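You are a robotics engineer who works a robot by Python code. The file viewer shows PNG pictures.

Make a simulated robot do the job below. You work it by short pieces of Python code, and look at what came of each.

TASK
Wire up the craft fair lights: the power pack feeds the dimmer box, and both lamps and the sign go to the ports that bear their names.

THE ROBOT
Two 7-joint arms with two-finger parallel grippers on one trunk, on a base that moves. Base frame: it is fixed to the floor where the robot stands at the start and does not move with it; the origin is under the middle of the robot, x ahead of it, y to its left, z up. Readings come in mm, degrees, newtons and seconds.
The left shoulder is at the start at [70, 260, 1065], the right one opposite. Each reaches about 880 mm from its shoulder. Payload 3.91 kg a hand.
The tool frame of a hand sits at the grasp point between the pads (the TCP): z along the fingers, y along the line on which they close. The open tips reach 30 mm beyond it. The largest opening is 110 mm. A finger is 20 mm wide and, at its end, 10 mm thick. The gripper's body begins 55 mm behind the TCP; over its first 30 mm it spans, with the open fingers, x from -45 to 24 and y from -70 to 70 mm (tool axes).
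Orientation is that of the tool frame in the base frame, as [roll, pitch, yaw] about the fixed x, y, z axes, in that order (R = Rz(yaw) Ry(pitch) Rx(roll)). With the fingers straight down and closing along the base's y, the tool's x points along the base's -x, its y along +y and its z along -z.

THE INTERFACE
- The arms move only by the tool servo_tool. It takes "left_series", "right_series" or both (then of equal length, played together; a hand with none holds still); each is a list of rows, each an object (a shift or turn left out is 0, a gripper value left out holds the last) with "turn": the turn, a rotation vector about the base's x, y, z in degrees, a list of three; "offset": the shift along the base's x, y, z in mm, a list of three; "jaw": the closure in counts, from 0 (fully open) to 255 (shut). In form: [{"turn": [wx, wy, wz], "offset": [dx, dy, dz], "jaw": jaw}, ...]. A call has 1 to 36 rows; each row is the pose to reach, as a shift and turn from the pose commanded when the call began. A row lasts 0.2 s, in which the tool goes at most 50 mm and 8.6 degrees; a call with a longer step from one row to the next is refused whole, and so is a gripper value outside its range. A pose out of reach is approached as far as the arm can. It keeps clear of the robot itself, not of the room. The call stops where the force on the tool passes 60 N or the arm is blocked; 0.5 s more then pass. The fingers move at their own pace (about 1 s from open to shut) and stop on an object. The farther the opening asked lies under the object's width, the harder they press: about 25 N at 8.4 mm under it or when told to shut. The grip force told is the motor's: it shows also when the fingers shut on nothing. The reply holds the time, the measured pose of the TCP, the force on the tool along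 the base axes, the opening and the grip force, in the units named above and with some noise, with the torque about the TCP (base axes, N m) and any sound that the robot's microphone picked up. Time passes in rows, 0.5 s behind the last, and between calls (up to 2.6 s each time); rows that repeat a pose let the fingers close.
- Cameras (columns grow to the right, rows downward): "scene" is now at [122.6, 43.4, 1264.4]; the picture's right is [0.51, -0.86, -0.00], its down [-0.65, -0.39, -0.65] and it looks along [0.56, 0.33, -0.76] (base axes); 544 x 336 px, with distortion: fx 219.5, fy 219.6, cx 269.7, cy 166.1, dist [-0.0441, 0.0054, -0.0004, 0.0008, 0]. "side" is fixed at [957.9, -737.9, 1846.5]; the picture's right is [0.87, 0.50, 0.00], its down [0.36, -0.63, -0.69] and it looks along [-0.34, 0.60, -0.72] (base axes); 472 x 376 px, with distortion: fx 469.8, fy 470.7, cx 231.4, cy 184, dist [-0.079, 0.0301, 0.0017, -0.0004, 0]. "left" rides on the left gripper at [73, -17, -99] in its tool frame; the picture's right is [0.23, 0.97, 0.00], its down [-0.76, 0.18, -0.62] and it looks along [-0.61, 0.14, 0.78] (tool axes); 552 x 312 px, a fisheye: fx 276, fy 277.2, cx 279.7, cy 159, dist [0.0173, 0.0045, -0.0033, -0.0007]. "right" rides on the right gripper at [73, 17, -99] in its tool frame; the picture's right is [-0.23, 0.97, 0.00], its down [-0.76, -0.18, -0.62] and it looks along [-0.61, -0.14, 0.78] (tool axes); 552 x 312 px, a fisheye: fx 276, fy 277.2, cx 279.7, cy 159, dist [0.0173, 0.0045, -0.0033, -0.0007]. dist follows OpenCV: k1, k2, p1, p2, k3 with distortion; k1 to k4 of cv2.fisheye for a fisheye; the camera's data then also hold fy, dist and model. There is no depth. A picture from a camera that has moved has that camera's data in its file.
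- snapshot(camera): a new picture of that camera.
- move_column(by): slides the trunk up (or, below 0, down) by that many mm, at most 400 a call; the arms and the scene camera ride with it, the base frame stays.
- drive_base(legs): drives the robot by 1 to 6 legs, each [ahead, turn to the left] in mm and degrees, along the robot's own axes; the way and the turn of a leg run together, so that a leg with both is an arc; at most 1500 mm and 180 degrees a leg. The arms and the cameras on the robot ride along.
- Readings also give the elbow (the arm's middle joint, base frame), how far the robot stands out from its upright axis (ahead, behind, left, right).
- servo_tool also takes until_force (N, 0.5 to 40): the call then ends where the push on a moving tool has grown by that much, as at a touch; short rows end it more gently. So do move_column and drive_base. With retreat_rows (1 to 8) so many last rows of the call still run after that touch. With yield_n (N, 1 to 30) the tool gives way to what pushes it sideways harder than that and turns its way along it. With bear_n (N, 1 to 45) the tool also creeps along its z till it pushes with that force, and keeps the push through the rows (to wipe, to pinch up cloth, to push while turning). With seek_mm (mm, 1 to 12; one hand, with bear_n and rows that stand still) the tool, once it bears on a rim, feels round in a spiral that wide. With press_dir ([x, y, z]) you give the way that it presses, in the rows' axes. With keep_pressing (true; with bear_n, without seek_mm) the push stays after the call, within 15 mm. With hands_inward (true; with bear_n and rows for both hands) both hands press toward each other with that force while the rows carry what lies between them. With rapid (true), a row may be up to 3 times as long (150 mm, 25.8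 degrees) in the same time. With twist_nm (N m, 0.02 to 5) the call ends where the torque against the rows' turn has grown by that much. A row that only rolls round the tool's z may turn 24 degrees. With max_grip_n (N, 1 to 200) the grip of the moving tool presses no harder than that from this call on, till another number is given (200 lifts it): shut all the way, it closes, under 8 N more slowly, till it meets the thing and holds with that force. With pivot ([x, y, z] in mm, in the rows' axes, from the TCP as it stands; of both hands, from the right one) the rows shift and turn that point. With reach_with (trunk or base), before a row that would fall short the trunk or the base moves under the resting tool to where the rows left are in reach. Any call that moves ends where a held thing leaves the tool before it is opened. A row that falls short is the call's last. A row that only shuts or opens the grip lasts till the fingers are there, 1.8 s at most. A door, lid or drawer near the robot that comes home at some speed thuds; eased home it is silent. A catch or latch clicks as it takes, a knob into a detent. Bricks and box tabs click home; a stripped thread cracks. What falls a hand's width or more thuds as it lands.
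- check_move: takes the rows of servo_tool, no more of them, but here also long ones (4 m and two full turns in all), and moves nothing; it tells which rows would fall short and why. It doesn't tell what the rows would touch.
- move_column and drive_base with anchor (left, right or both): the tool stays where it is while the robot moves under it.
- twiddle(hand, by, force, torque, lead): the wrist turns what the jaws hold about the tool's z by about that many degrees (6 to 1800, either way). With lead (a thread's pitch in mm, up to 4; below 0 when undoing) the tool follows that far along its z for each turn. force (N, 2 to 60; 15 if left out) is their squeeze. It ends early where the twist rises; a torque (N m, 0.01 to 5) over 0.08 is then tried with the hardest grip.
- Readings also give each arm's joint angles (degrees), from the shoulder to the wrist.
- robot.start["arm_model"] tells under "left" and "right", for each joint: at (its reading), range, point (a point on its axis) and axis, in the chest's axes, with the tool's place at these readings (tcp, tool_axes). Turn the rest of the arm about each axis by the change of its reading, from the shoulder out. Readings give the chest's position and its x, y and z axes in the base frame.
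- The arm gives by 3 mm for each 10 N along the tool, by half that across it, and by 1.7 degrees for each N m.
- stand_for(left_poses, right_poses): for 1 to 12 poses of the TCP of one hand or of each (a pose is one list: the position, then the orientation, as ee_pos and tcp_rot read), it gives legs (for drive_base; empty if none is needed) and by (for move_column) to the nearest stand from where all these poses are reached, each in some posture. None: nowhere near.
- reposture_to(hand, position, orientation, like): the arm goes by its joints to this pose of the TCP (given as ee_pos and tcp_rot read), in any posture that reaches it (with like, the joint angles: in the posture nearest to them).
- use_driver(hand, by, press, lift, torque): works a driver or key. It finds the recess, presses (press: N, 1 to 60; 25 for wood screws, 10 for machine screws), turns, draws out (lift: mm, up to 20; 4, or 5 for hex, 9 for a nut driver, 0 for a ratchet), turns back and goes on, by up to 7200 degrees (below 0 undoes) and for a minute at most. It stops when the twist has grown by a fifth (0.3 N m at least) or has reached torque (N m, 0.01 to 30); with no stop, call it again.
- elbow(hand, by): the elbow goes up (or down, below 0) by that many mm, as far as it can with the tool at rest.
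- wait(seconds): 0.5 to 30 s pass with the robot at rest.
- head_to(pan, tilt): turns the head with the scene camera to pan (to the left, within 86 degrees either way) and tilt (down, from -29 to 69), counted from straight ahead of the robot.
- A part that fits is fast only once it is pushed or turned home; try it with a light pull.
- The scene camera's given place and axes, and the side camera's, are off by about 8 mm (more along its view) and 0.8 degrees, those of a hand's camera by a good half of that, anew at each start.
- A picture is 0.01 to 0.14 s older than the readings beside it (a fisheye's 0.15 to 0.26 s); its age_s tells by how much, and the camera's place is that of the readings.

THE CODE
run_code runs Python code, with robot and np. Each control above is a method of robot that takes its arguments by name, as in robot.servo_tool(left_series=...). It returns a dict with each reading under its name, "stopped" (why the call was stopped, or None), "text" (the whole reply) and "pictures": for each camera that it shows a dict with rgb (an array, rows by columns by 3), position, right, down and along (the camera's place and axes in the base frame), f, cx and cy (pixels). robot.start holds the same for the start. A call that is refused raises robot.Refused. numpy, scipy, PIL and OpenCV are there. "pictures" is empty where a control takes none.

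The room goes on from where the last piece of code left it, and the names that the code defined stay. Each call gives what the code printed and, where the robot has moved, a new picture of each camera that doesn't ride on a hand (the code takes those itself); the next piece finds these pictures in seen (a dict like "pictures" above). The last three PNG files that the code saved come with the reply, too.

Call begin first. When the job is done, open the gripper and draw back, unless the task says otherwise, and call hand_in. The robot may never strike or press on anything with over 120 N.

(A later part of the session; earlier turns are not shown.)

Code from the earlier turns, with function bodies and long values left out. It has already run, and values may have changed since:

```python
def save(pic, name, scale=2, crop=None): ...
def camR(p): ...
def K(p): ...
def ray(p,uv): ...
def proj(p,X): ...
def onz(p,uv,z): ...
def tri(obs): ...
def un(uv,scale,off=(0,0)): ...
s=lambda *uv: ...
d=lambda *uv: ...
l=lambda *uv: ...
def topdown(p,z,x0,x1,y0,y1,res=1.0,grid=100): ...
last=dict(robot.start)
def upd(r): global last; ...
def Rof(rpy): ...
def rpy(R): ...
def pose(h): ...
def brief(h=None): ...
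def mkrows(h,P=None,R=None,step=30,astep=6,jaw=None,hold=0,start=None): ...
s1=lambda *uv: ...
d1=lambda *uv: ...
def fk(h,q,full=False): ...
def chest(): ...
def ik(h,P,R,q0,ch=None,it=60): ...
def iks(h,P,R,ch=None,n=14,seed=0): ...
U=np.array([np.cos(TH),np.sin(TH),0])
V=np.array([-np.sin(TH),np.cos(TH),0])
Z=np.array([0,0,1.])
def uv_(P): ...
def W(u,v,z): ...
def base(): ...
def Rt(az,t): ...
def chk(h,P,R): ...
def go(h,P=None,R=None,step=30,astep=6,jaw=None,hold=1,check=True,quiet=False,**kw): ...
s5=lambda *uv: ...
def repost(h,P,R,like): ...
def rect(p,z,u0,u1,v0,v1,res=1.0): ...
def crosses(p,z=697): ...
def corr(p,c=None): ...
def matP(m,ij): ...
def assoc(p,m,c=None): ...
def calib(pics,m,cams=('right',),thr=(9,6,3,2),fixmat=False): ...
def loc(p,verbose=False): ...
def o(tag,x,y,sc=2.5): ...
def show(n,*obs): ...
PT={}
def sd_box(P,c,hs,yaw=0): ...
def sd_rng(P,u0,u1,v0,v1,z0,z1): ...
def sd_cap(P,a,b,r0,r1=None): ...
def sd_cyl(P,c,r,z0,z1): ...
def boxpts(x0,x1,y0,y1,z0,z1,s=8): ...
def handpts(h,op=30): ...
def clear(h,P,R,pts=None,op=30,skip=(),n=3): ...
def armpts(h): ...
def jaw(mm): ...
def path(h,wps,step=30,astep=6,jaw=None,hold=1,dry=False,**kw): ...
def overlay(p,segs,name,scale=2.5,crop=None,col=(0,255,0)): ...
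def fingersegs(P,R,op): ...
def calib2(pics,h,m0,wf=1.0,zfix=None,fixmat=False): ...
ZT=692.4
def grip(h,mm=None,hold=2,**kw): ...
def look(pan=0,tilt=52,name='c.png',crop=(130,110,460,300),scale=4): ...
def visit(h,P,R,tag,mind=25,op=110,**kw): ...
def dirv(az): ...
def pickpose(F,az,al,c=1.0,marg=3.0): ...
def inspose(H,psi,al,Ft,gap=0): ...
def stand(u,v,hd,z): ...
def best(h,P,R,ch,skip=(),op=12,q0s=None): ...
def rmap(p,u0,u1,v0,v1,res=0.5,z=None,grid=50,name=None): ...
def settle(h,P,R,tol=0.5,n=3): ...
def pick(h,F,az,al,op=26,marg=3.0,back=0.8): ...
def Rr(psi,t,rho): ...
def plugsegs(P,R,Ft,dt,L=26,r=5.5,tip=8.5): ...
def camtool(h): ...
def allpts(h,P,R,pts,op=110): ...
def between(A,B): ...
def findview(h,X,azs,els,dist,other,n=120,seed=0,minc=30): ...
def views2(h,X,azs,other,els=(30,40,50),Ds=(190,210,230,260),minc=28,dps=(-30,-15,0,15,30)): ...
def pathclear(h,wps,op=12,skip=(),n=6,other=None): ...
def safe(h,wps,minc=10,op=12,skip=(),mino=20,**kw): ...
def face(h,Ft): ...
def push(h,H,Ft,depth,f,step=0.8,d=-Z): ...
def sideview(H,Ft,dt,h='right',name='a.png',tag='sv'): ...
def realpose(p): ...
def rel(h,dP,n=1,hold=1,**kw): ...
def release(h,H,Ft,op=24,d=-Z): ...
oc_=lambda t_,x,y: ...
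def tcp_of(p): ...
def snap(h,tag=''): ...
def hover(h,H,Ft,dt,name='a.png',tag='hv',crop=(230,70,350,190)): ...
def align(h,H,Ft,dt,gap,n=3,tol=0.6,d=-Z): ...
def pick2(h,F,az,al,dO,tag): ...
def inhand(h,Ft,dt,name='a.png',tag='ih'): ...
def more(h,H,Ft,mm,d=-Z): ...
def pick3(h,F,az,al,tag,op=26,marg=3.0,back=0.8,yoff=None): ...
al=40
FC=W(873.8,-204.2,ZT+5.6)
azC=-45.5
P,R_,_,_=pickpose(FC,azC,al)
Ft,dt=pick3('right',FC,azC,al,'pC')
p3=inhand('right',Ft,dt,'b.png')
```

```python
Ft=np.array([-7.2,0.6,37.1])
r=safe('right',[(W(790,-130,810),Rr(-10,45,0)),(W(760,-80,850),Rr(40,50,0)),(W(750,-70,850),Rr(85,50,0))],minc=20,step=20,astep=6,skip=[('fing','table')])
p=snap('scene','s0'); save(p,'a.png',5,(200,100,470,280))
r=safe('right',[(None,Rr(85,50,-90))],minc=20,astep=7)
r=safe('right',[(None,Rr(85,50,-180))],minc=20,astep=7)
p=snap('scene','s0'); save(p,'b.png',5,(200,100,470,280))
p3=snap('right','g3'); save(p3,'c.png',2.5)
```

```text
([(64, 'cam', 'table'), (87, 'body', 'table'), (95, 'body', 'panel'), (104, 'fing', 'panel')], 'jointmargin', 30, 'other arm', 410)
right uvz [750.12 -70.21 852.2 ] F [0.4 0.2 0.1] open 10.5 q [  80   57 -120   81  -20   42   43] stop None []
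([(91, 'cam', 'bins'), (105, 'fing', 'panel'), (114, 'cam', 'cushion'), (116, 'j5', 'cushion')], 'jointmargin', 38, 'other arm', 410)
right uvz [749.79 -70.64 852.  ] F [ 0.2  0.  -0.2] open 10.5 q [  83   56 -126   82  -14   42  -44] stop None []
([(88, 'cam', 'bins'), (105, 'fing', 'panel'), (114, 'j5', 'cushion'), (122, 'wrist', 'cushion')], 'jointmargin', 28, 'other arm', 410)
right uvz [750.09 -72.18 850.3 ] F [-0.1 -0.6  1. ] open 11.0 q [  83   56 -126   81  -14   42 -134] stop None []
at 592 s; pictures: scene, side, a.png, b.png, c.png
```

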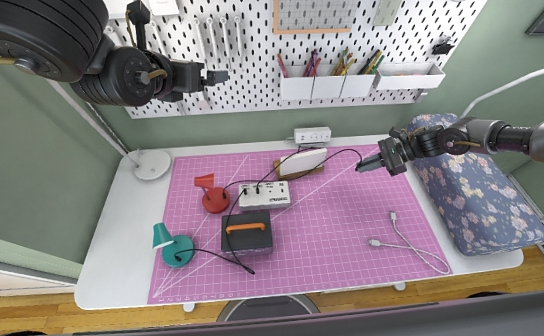

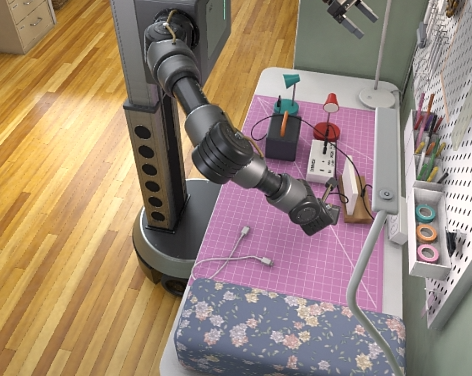

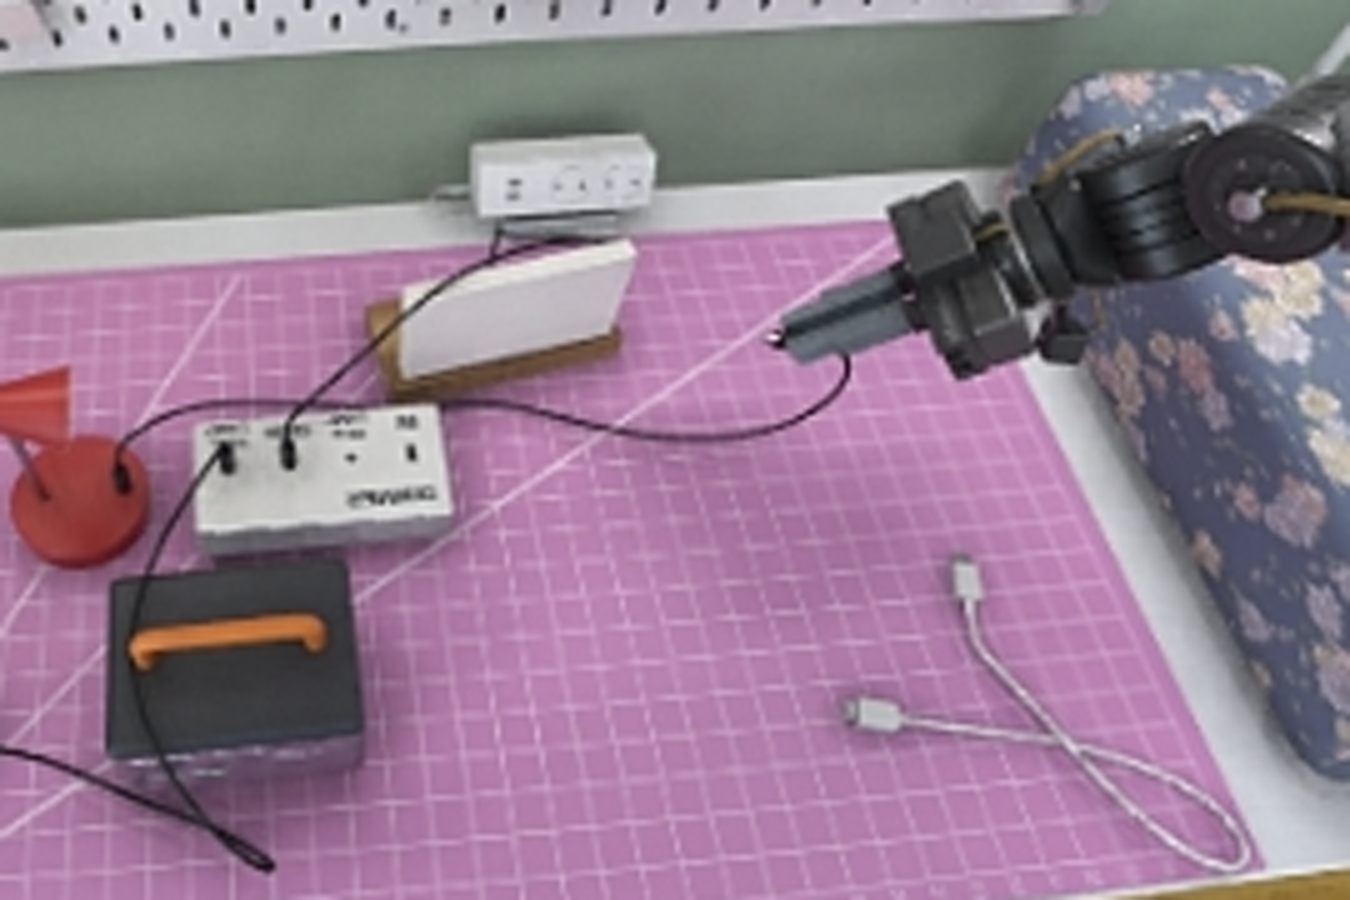

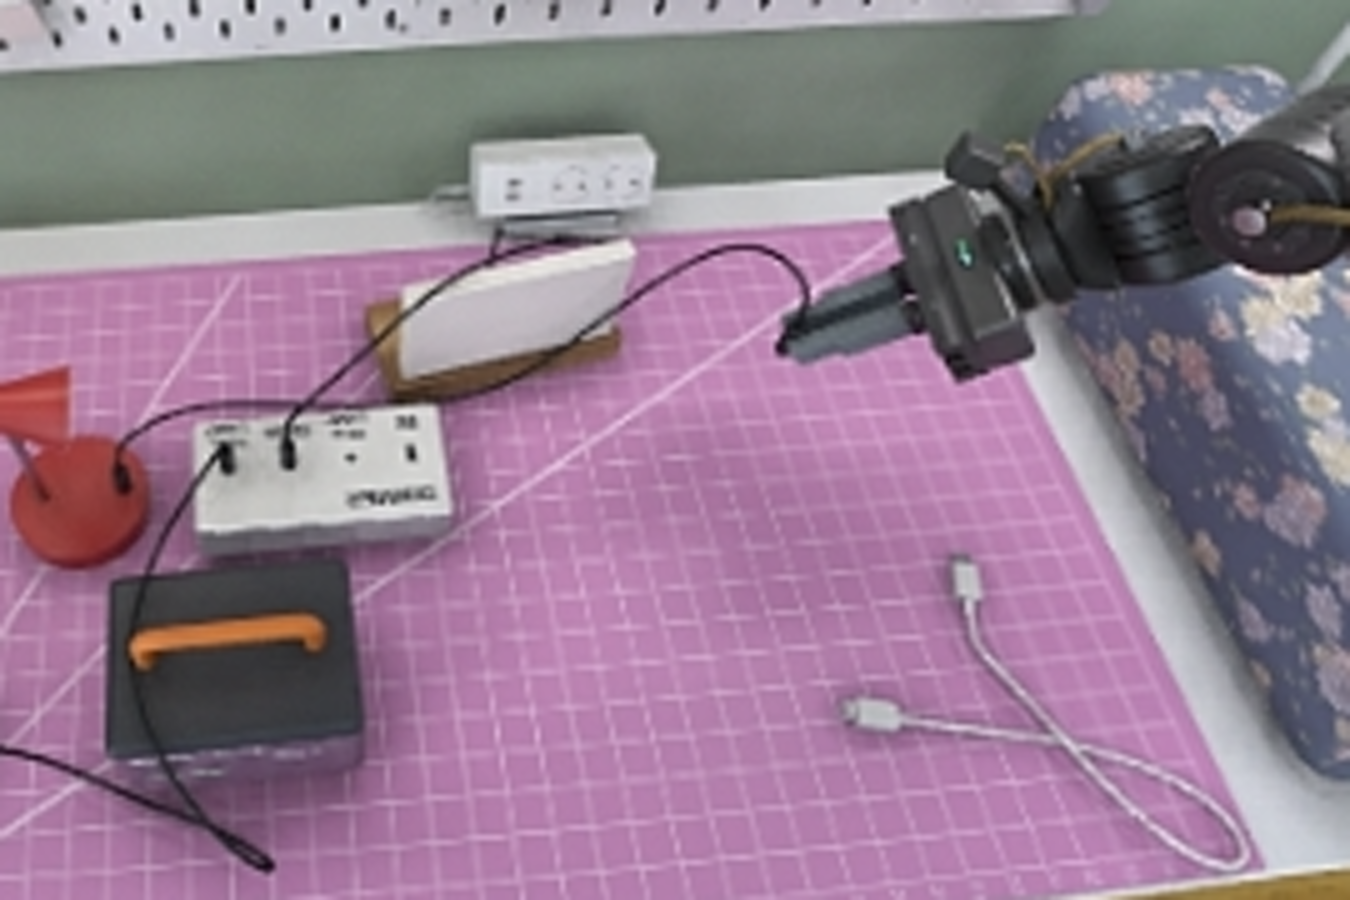

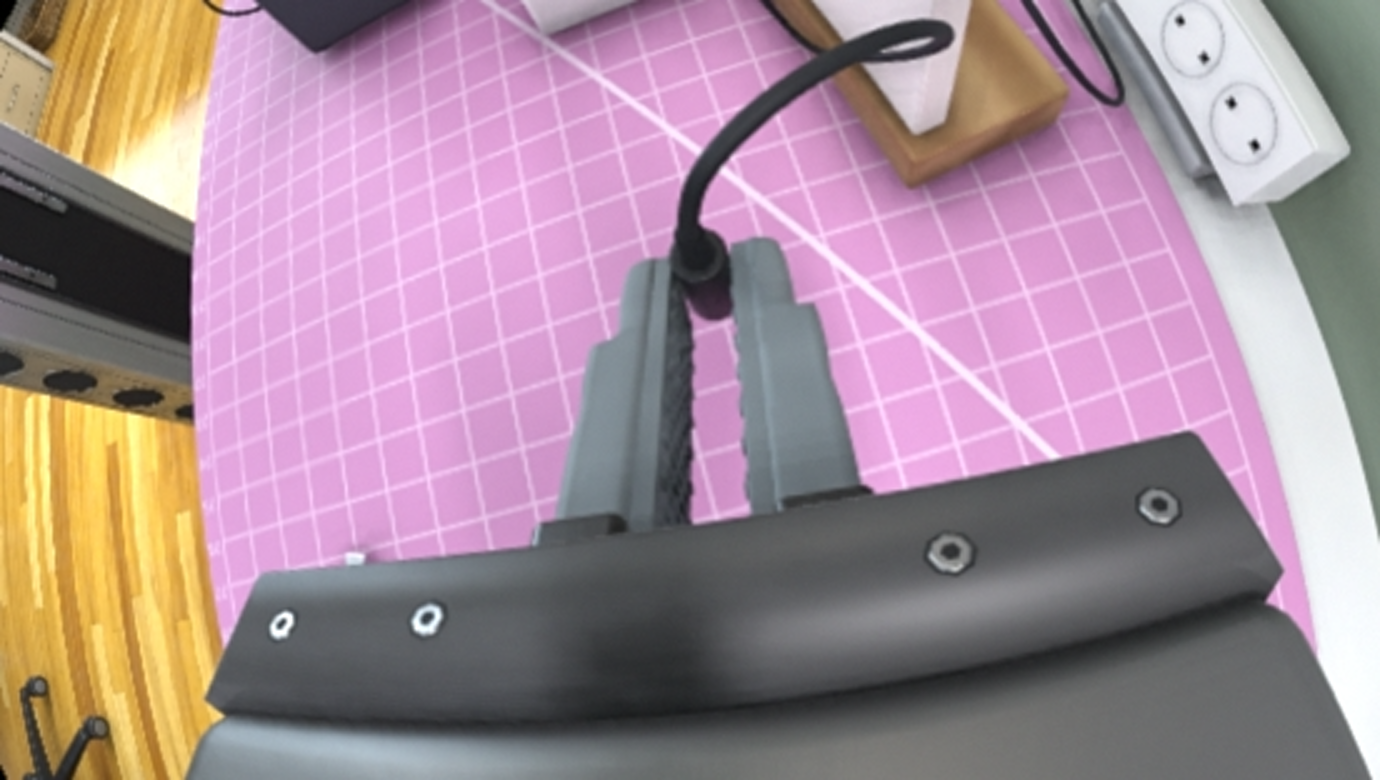

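```python
r=safe('right',[(W(745,40,860),Rr(75,50,-180))],minc=20,step=15)
p=snap('scene','s0'); save(p,'a.png',5,(170,100,440,280))
r=safe('right',[(W(735,140,860),Rr(70,50,-180))],minc=20,step=15)
p=snap('scene','s0'); save(p,'b.png',5,(170,100,440,280))
p3=snap('right','g3'); save(p3,'c.png',2.5)
```

```text
([(70, 'fing', 'panel'), (97, 'body', 'panel'), (129, 'j5', 'cushion'), (130, 'fing', 'signbase')], 'jointmargin', 33, 'other arm', 336)
right uvz [744.42  40.95 859.8 ] F [ 0.  -0.6  0.2] open 11.0 q [  79   54 -118   99  -12   16 -120] stop None []
([(61, 'fing', 'panel'), (72, 'body', 'panel'), (101, 'fing', 'dimmer'), (129, 'fing', 'signbase')], 'jointmargin', 38, 'other arm', 250)
right uvz [733.75 139.8  861.3 ] F [-0.3 -1.1 -1. ] open 11.0 q [  76   45 -116  107   -9   -4 -111] stop None []
at 597 s; pictures: scene, side, a.png, b.png, c.png
```

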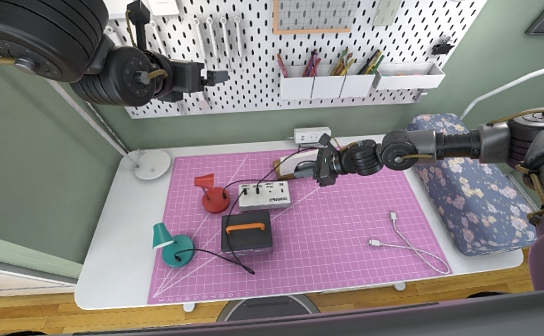

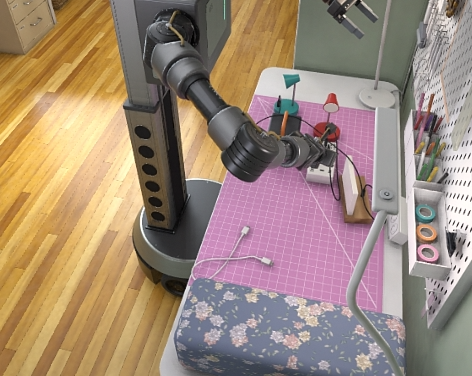

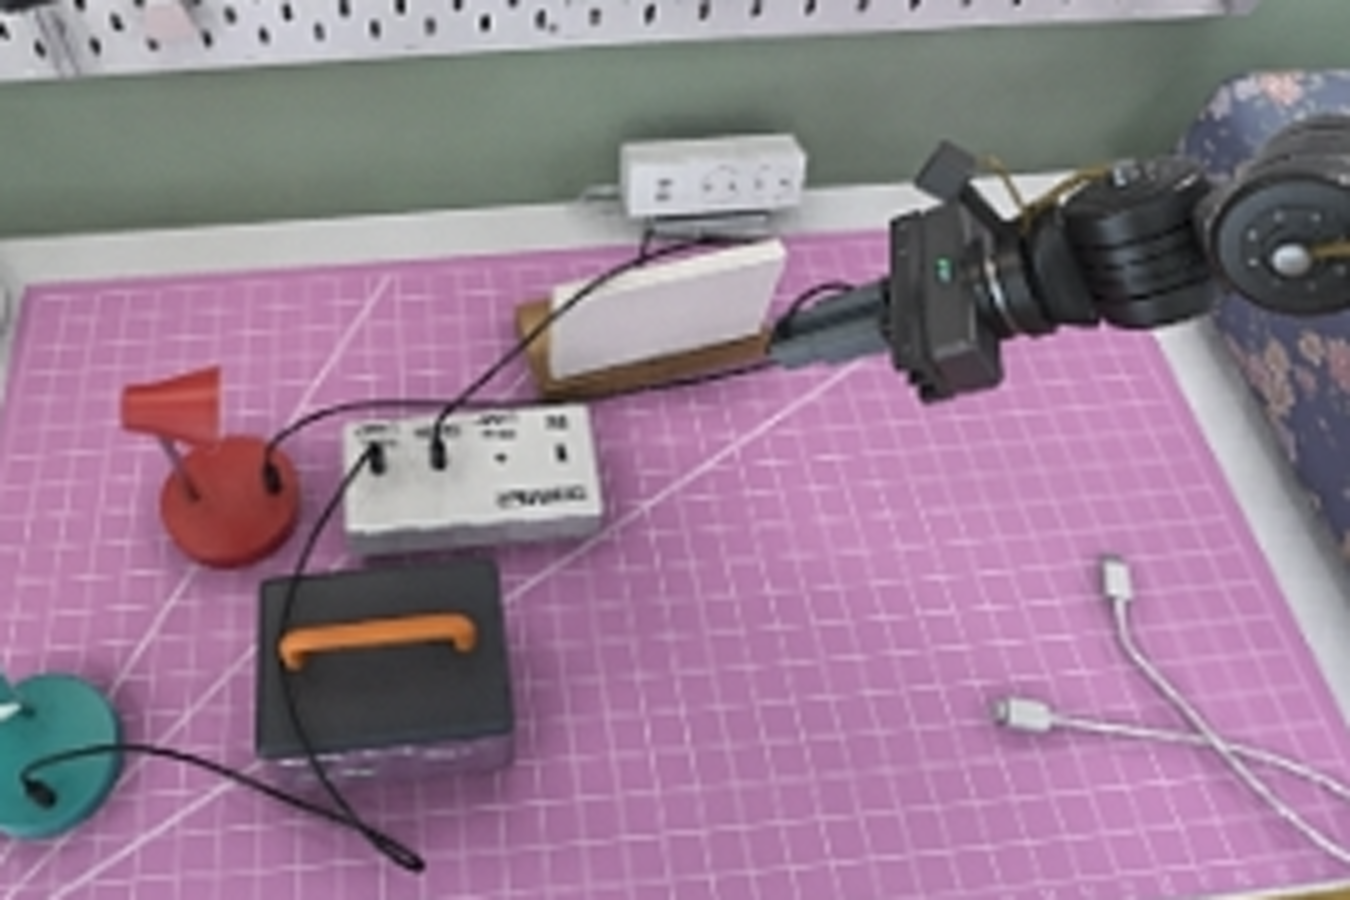

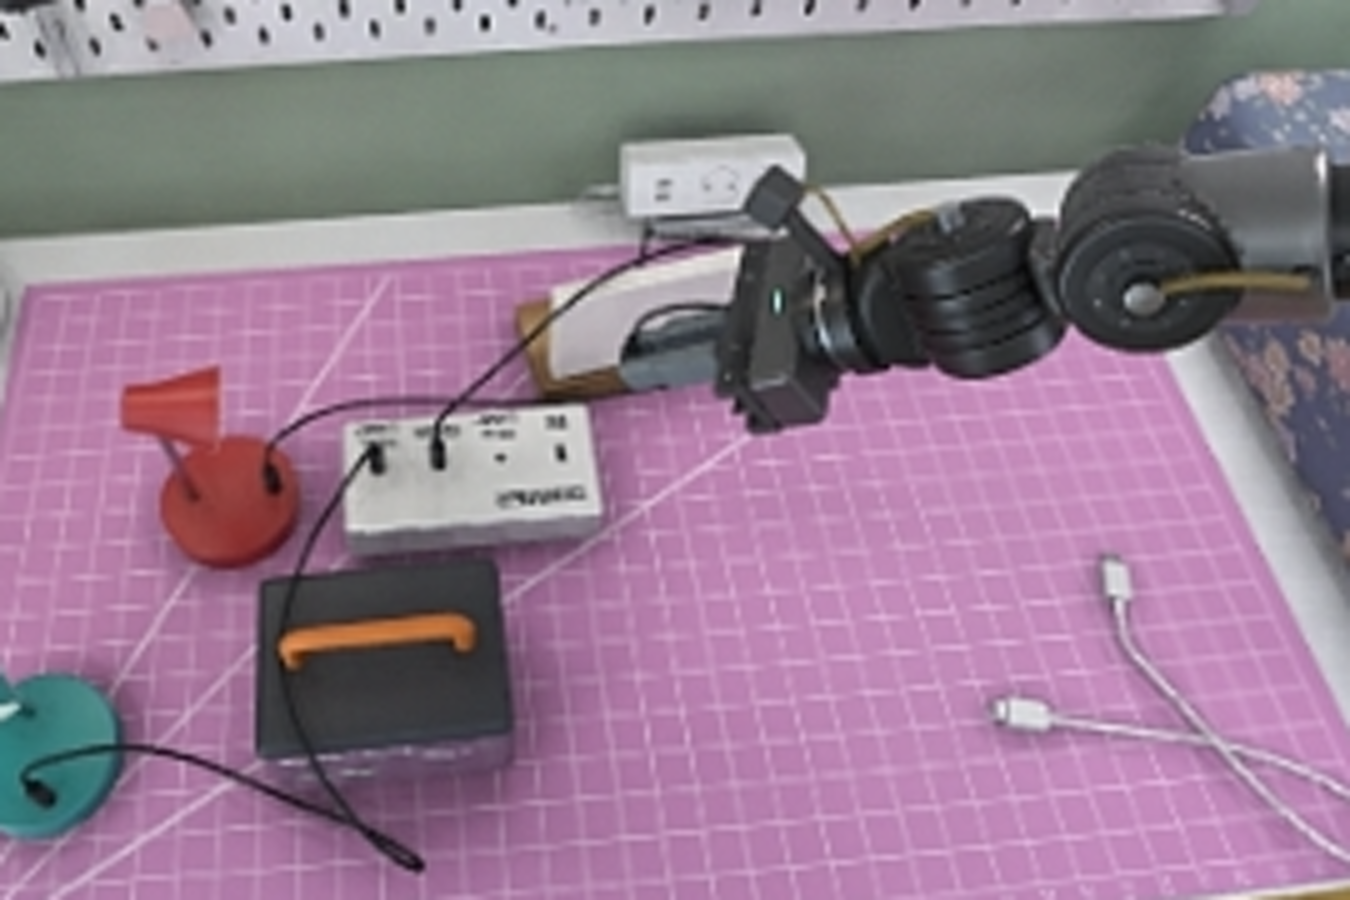

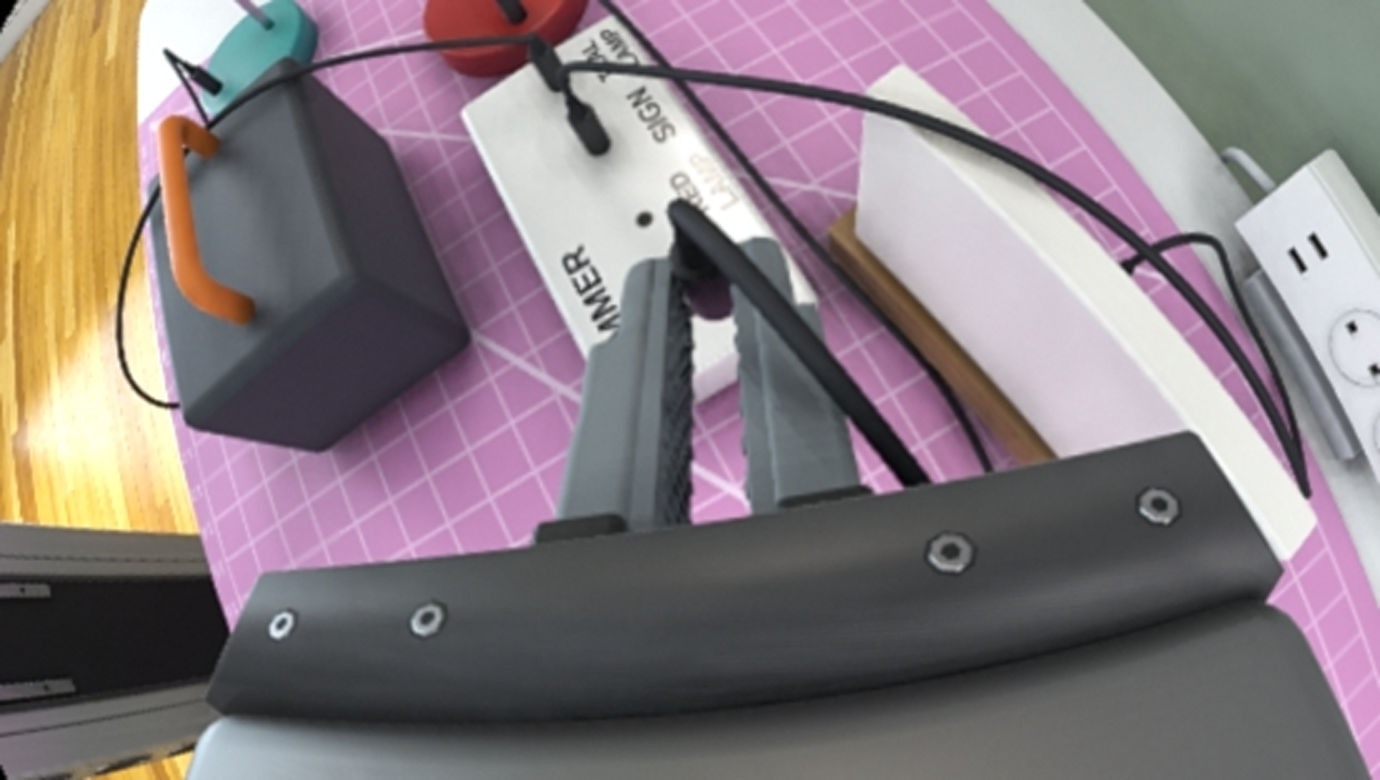

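```python
H=PT['RED']
for psi in [50,55,60,65,70,75]:
    P,R_=inspose(H,psi,al,Ft,0); q_,e,m,pts=ik('right',P,R_,np.array(last['right_joint angles'])); print(psi,round(m),clear('right',P,R_,pts,op=12,skip=[('fing','dimmer')]))
wps=[inspose(H-8*V,68,al,Ft,75),inspose(H,68,al,Ft,28)]
r=safe('right',wps,minc=14,step=10,astep=5,skip=[('fing','dimmer')],until_force=4)
p=snap('scene','s0'); save(p,'b.png',5,(170,100,440,280))
e,p3=hover('right',H,Ft,dt,'a.png'); save(p3,'c.png',2.5)
```

```text
50 44 [(14, 'body', 'pack'), (33, 'body', 'dimmer'), (43, 'fing', 'table')]
55 46 [(21, 'body', 'pack'), (32, 'body', 'dimmer'), (43, 'fing', 'table')]
60 48 [(28, 'body', 'pack'), (32, 'body', 'dimmer'), (40, 'body', 'panel')]
65 49 [(33, 'body', 'dimmer'), (33, 'body', 'panel'), (35, 'body', 'pack')]
70 48 [(26, 'body', 'panel'), (33, 'body', 'dimmer'), (41, 'body', 'pack')]
75 46 [(20, 'body', 'panel'), (34, 'body', 'dimmer'), (43, 'fing', 'table')]
([(37, 'body', 'panel'), (54, 'body', 'pack'), (55, 'fing', 'panel'), (60, 'body', 'dimmer')], 'jointmargin', 37, 'other arm', 213)
right uvz [729.45 222.35 789.7 ] F [ 0.  -0.6 -0.5] open 10.4 q [  67   32 -116   97   -3  -11 -112] stop None []
n 27 face-hole real [ 1.12 -0.84 29.25] cam [ 1.22 -0.66 26.65] read [ 0.21  0.58 27.76] axis [  0.09  -0.39 -57.3 ]
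at 602 s; pictures: scene, side, b.png, a.png, c.png
```

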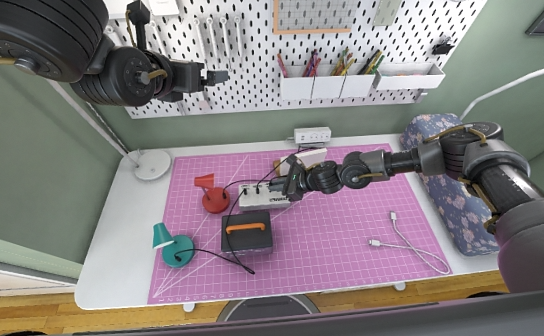

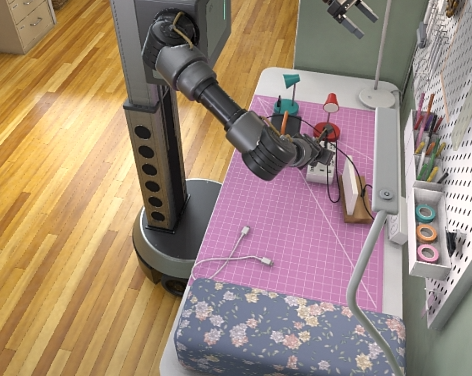

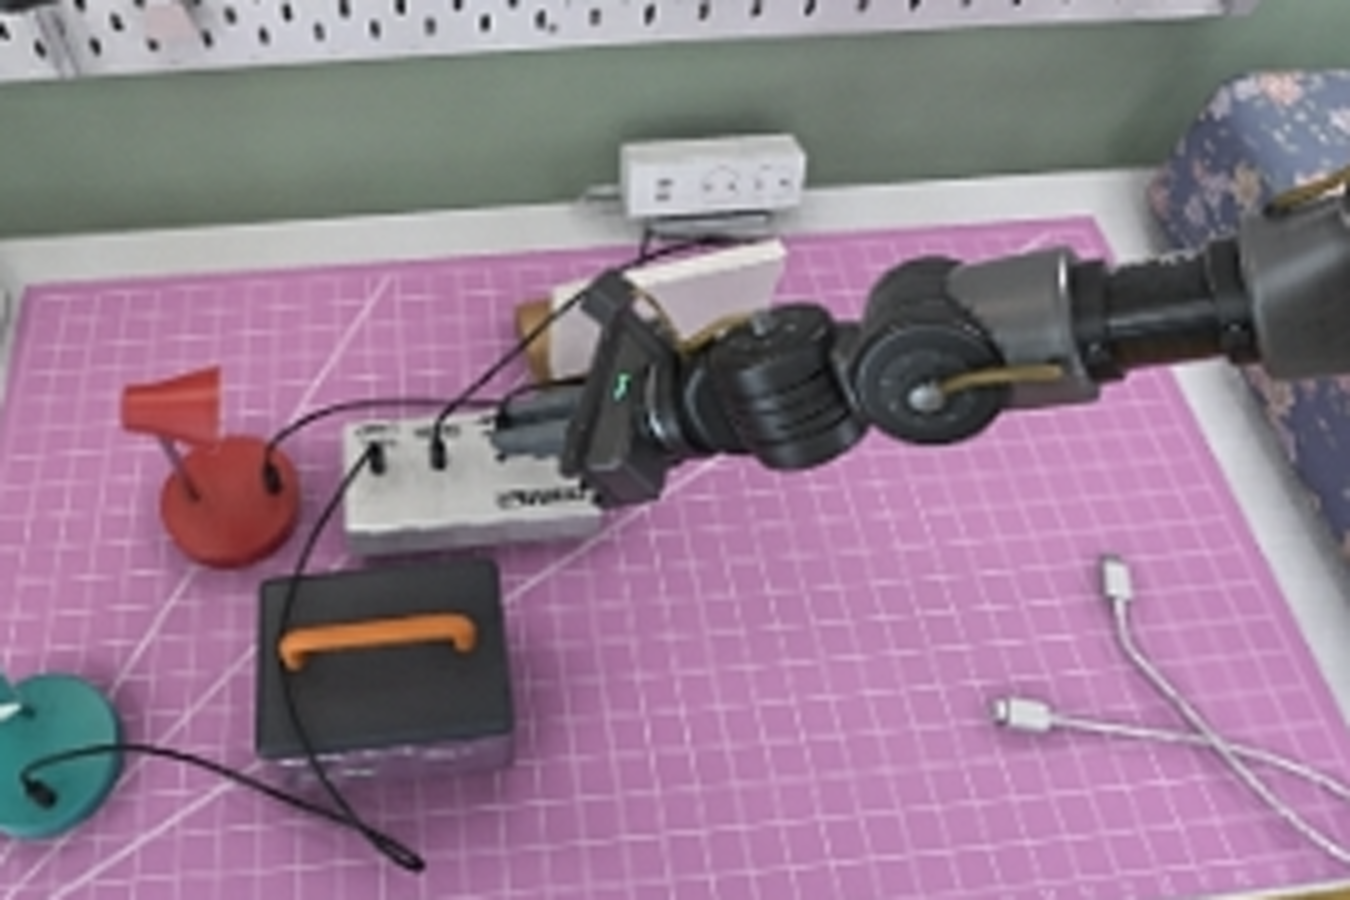

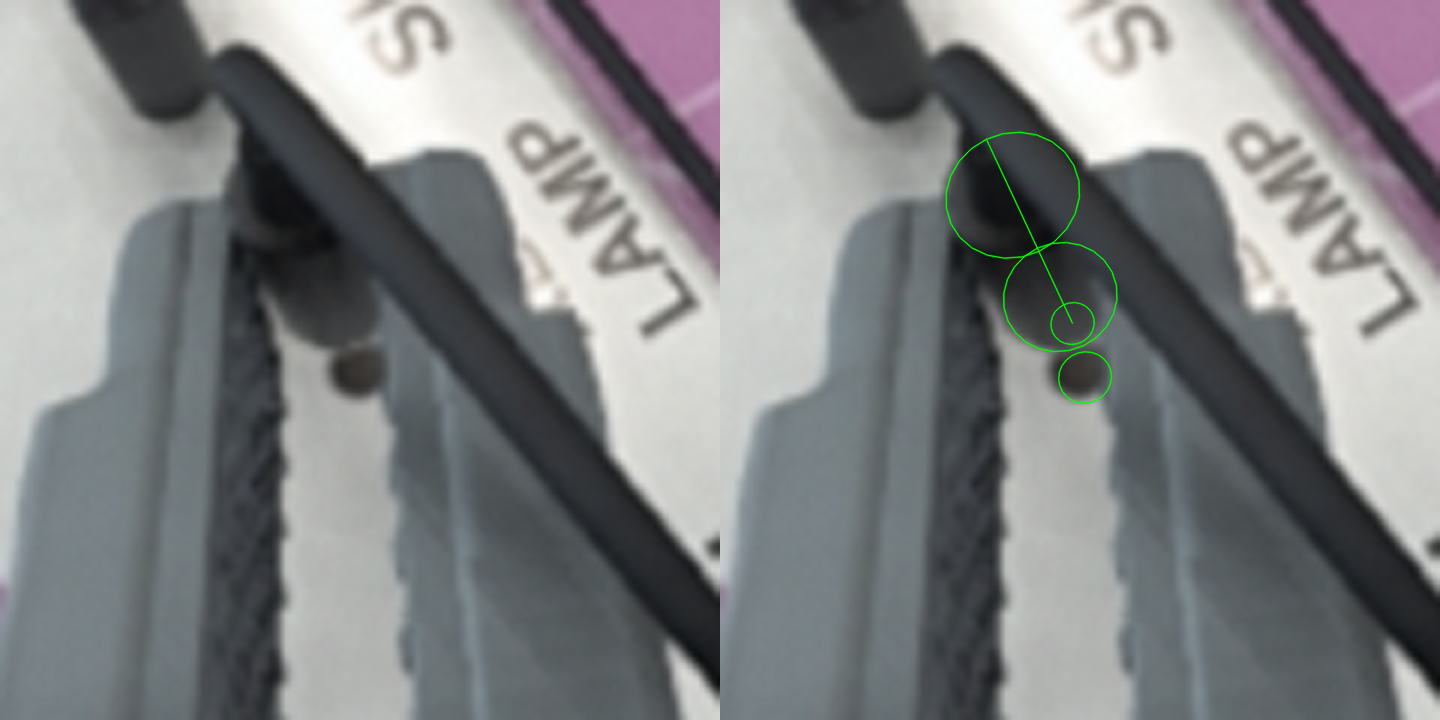

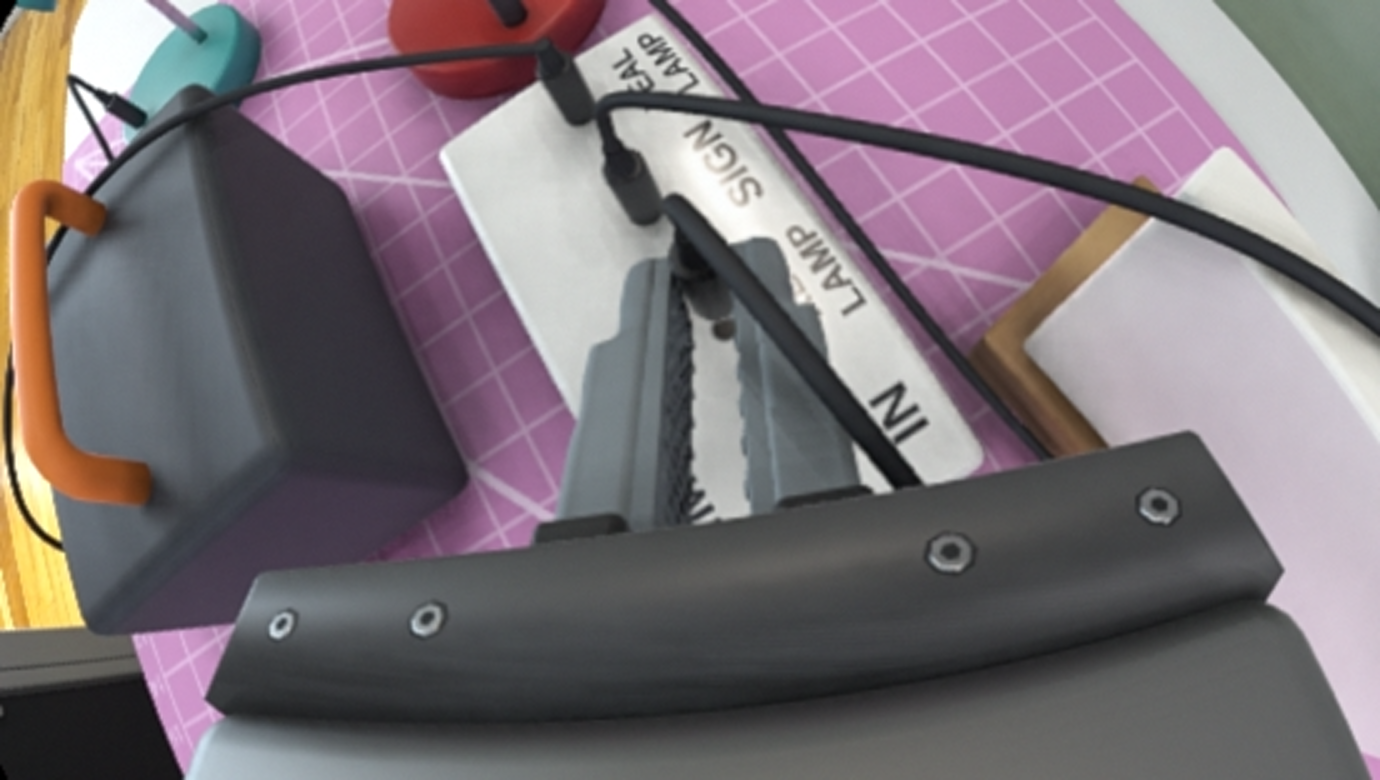

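```python
Hs=onz(loc(p3),np.array([230,70])+np.array(un((358,372),6)),732.5); print(uv_(Hs-H))
Pr,Rr_=realpose(p3); e=Pr+Rr_@Ft-Hs; print(uv_(e))
c=12.5*Z-e; rel('right',c,n=5,hold=2)
e,p3=hover('right',H,Ft,dt,'a.png')
```

```text
[-0.33  0.9   0.  ]
[ 1.45 -1.73 29.25]
n 22 face-hole real [ 0.09  2.22 10.85] cam [ 0.02  1.78 11.19] read [-1.56  2.37 11.42] axis [  0.09  -0.4  -57.3 ]
at 603 s; pictures: scene, side, a.png
```

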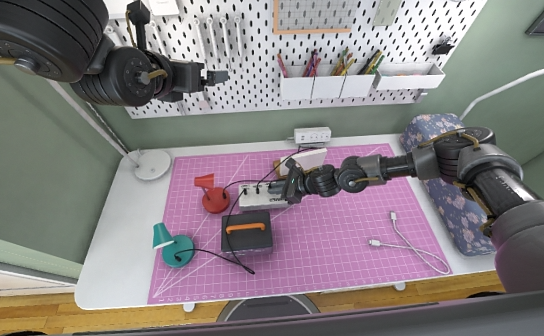

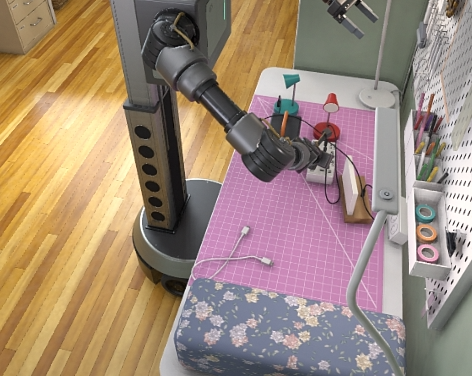

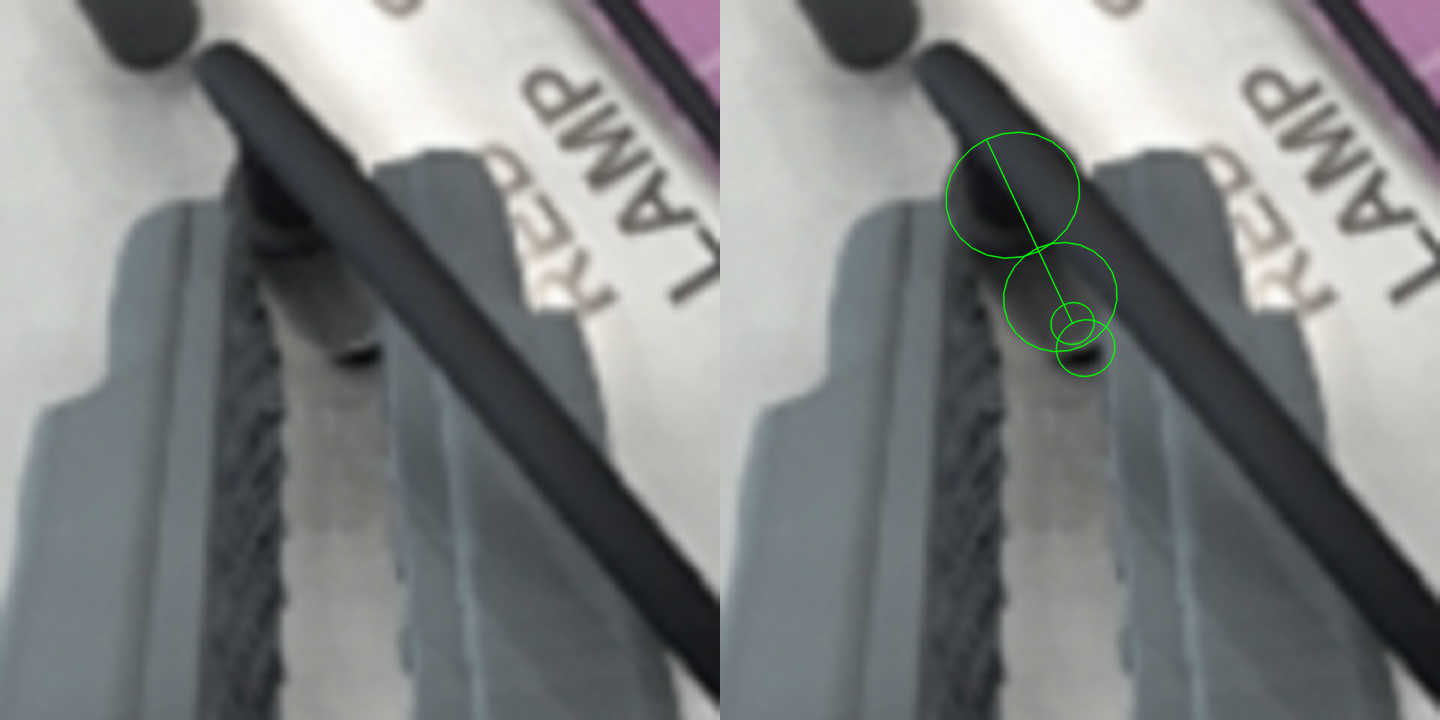

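```python
rel('right',-0.5*V,n=1,hold=1)
r=push('right',H,Ft,1.0,5)
e,p3=hover('right',H,Ft,dt,'b.png')
```

```text
gap 5.16 lat [0.2  2.24 0.  ] F [ 0.4   0.31 -0.9 ] T [0.01, -0.02, -0.02] open 10.4 stop stopped in row 10 (right hand): the force on the tool change
n 22 face-hole real [0.18 1.52 5.42] cam [-0.41  1.17  6.13] read [0.2  2.24 5.16] axis [  0.19  -0.19 -57.3 ]
at 606 s; pictures: scene, side, b.png
```

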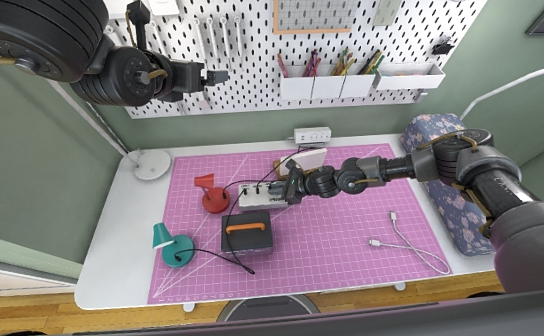

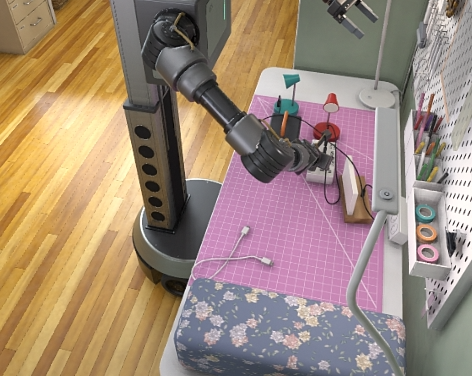

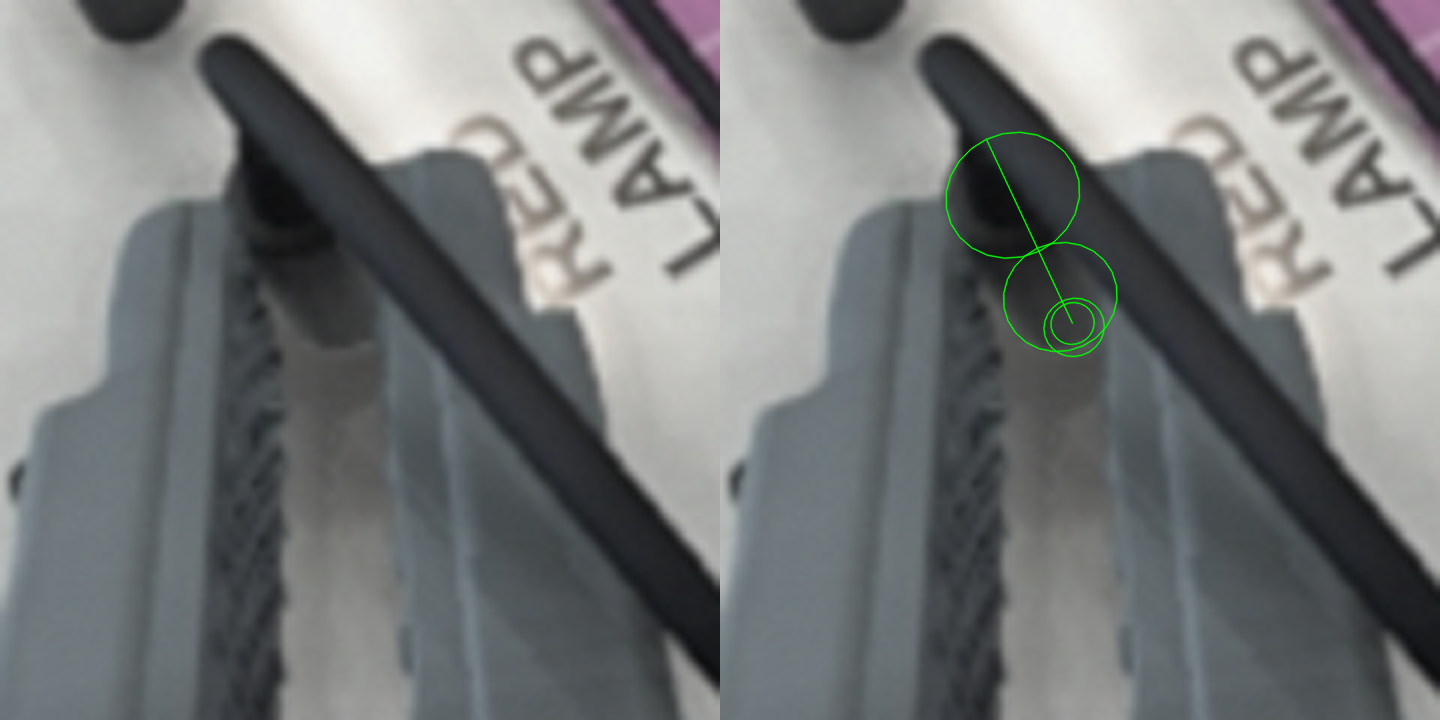

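```python
r=push('right',H,Ft,3.5,13)
e,p3=hover('right',H,Ft,dt,None)
more('right',H,Ft,1.5)
e,p3=hover('right',H,Ft,dt,'b.png')
```

```text
gap 2.17 lat [-0.11  1.86  0.  ] F [-0.85 -0.8   8.4 ] T [0.13, 0.0, 0.01] open 10.4 stop 
n 32 face-hole real [0.18 1.53 2.61] cam [-0.9   0.96  1.73] read [-0.11  1.86  2.17] axis [  0.3    0.27 -57.3 ]
[-0.1   2.42 -0.68] F [ 0.34 -1.57  7.93] ['heard: snap'] None
n 25 face-hole real [0.18 1.55 0.23] cam [ 1.14  0.67 -0.39] read [-0.1   2.42 -0.68] axis [  0.32   0.16 -57.3 ]
at 610 s; pictures: scene, side, b.png
```

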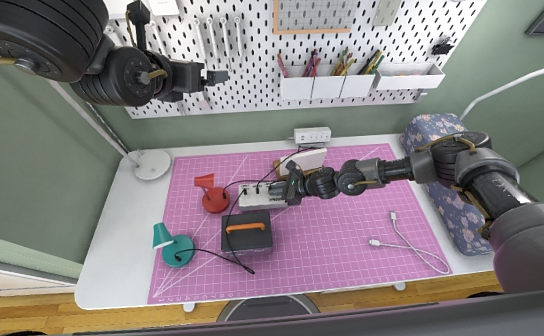

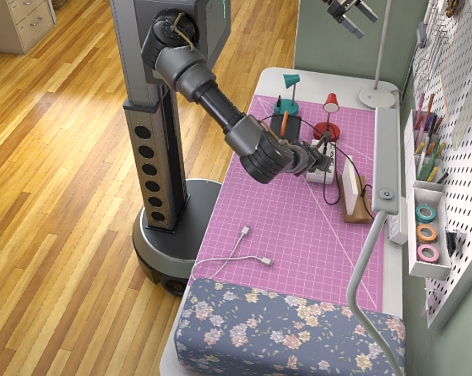

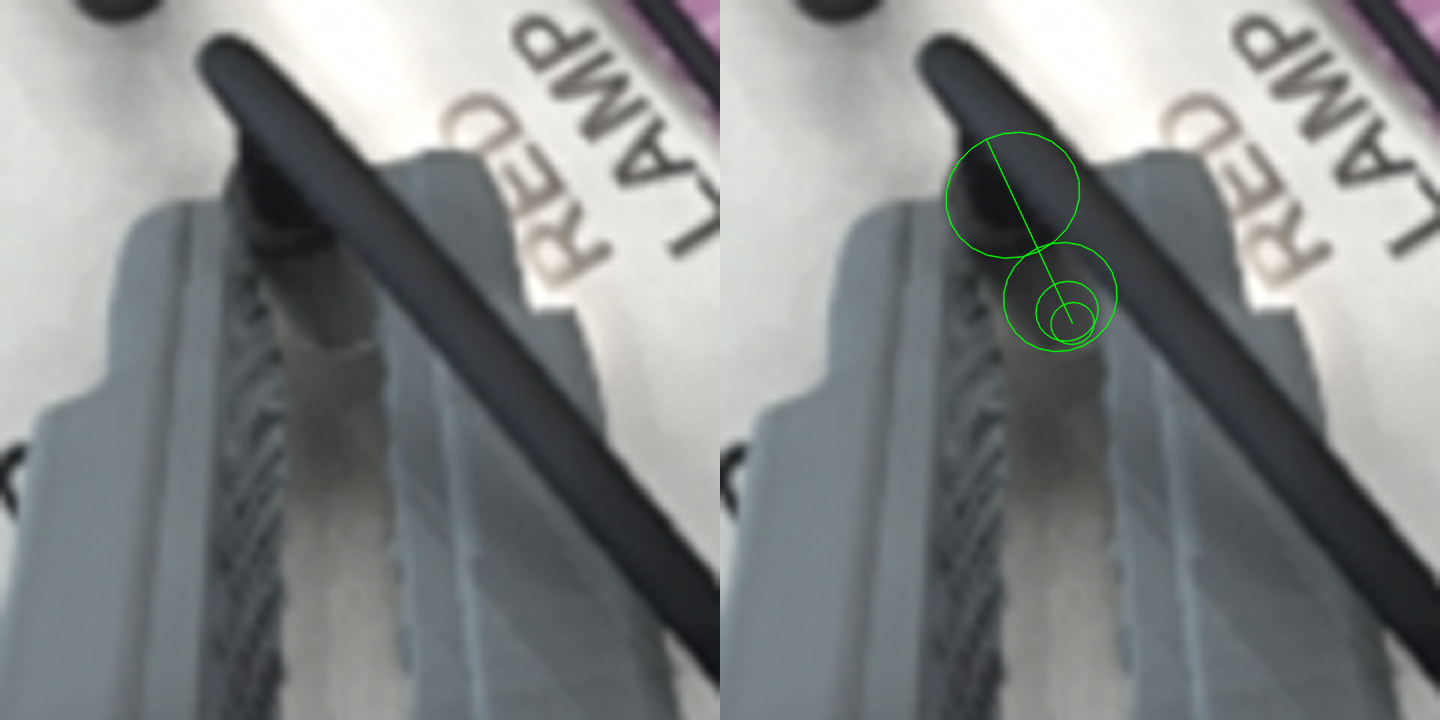

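```python
more('right',H,Ft,0.8)
release('right',H,Ft,op=20)
P,R=pose('right')
r=safe('right',[(P-60*R[:,2],R),(P-85*R[:,2]-20*U,R)],minc=8,op=30,step=6,skip=[('fing','dimmer')],until_force=4)
p3=snap('right','r0'); save(p3,'c.png',2.5)
p=snap('scene','s0'); save(p,'b.png',5,(170,100,440,280))
```

```text
[-0.4   2.77 -0.15] F [ 0.14 -1.83  9.19] [] None
 gap -0.22 F [ 1.58 -0.99  3.46] []
 gap -0.20 F [ 1.83 -0.49  0.56] []
 gap -0.20 F [ 2.16 -0.36  0.81] []
 gap -0.20 F [1.81 0.21 0.93] []
 gap -0.14 F [ 0.52 -0.07 -1.62] []
right open 19.7 gf 0.0 F [ 0.4 -0.3 -0.7] stop None
([(34, 'body', 'panel'), (42, 'body', 'dimmer'), (45, 'body', 'pack'), (56, 'fing', 'panel')], 'jointmargin', 34, 'other arm', 266)
right uvz [685.04 162.86 818.2 ] F [ 0.  -0.2  0.6] open 19.7 q [  68   43 -116  111   -3  -14 -116] stop None []
at 621 s; pictures: scene, side, c.png, b.png
```

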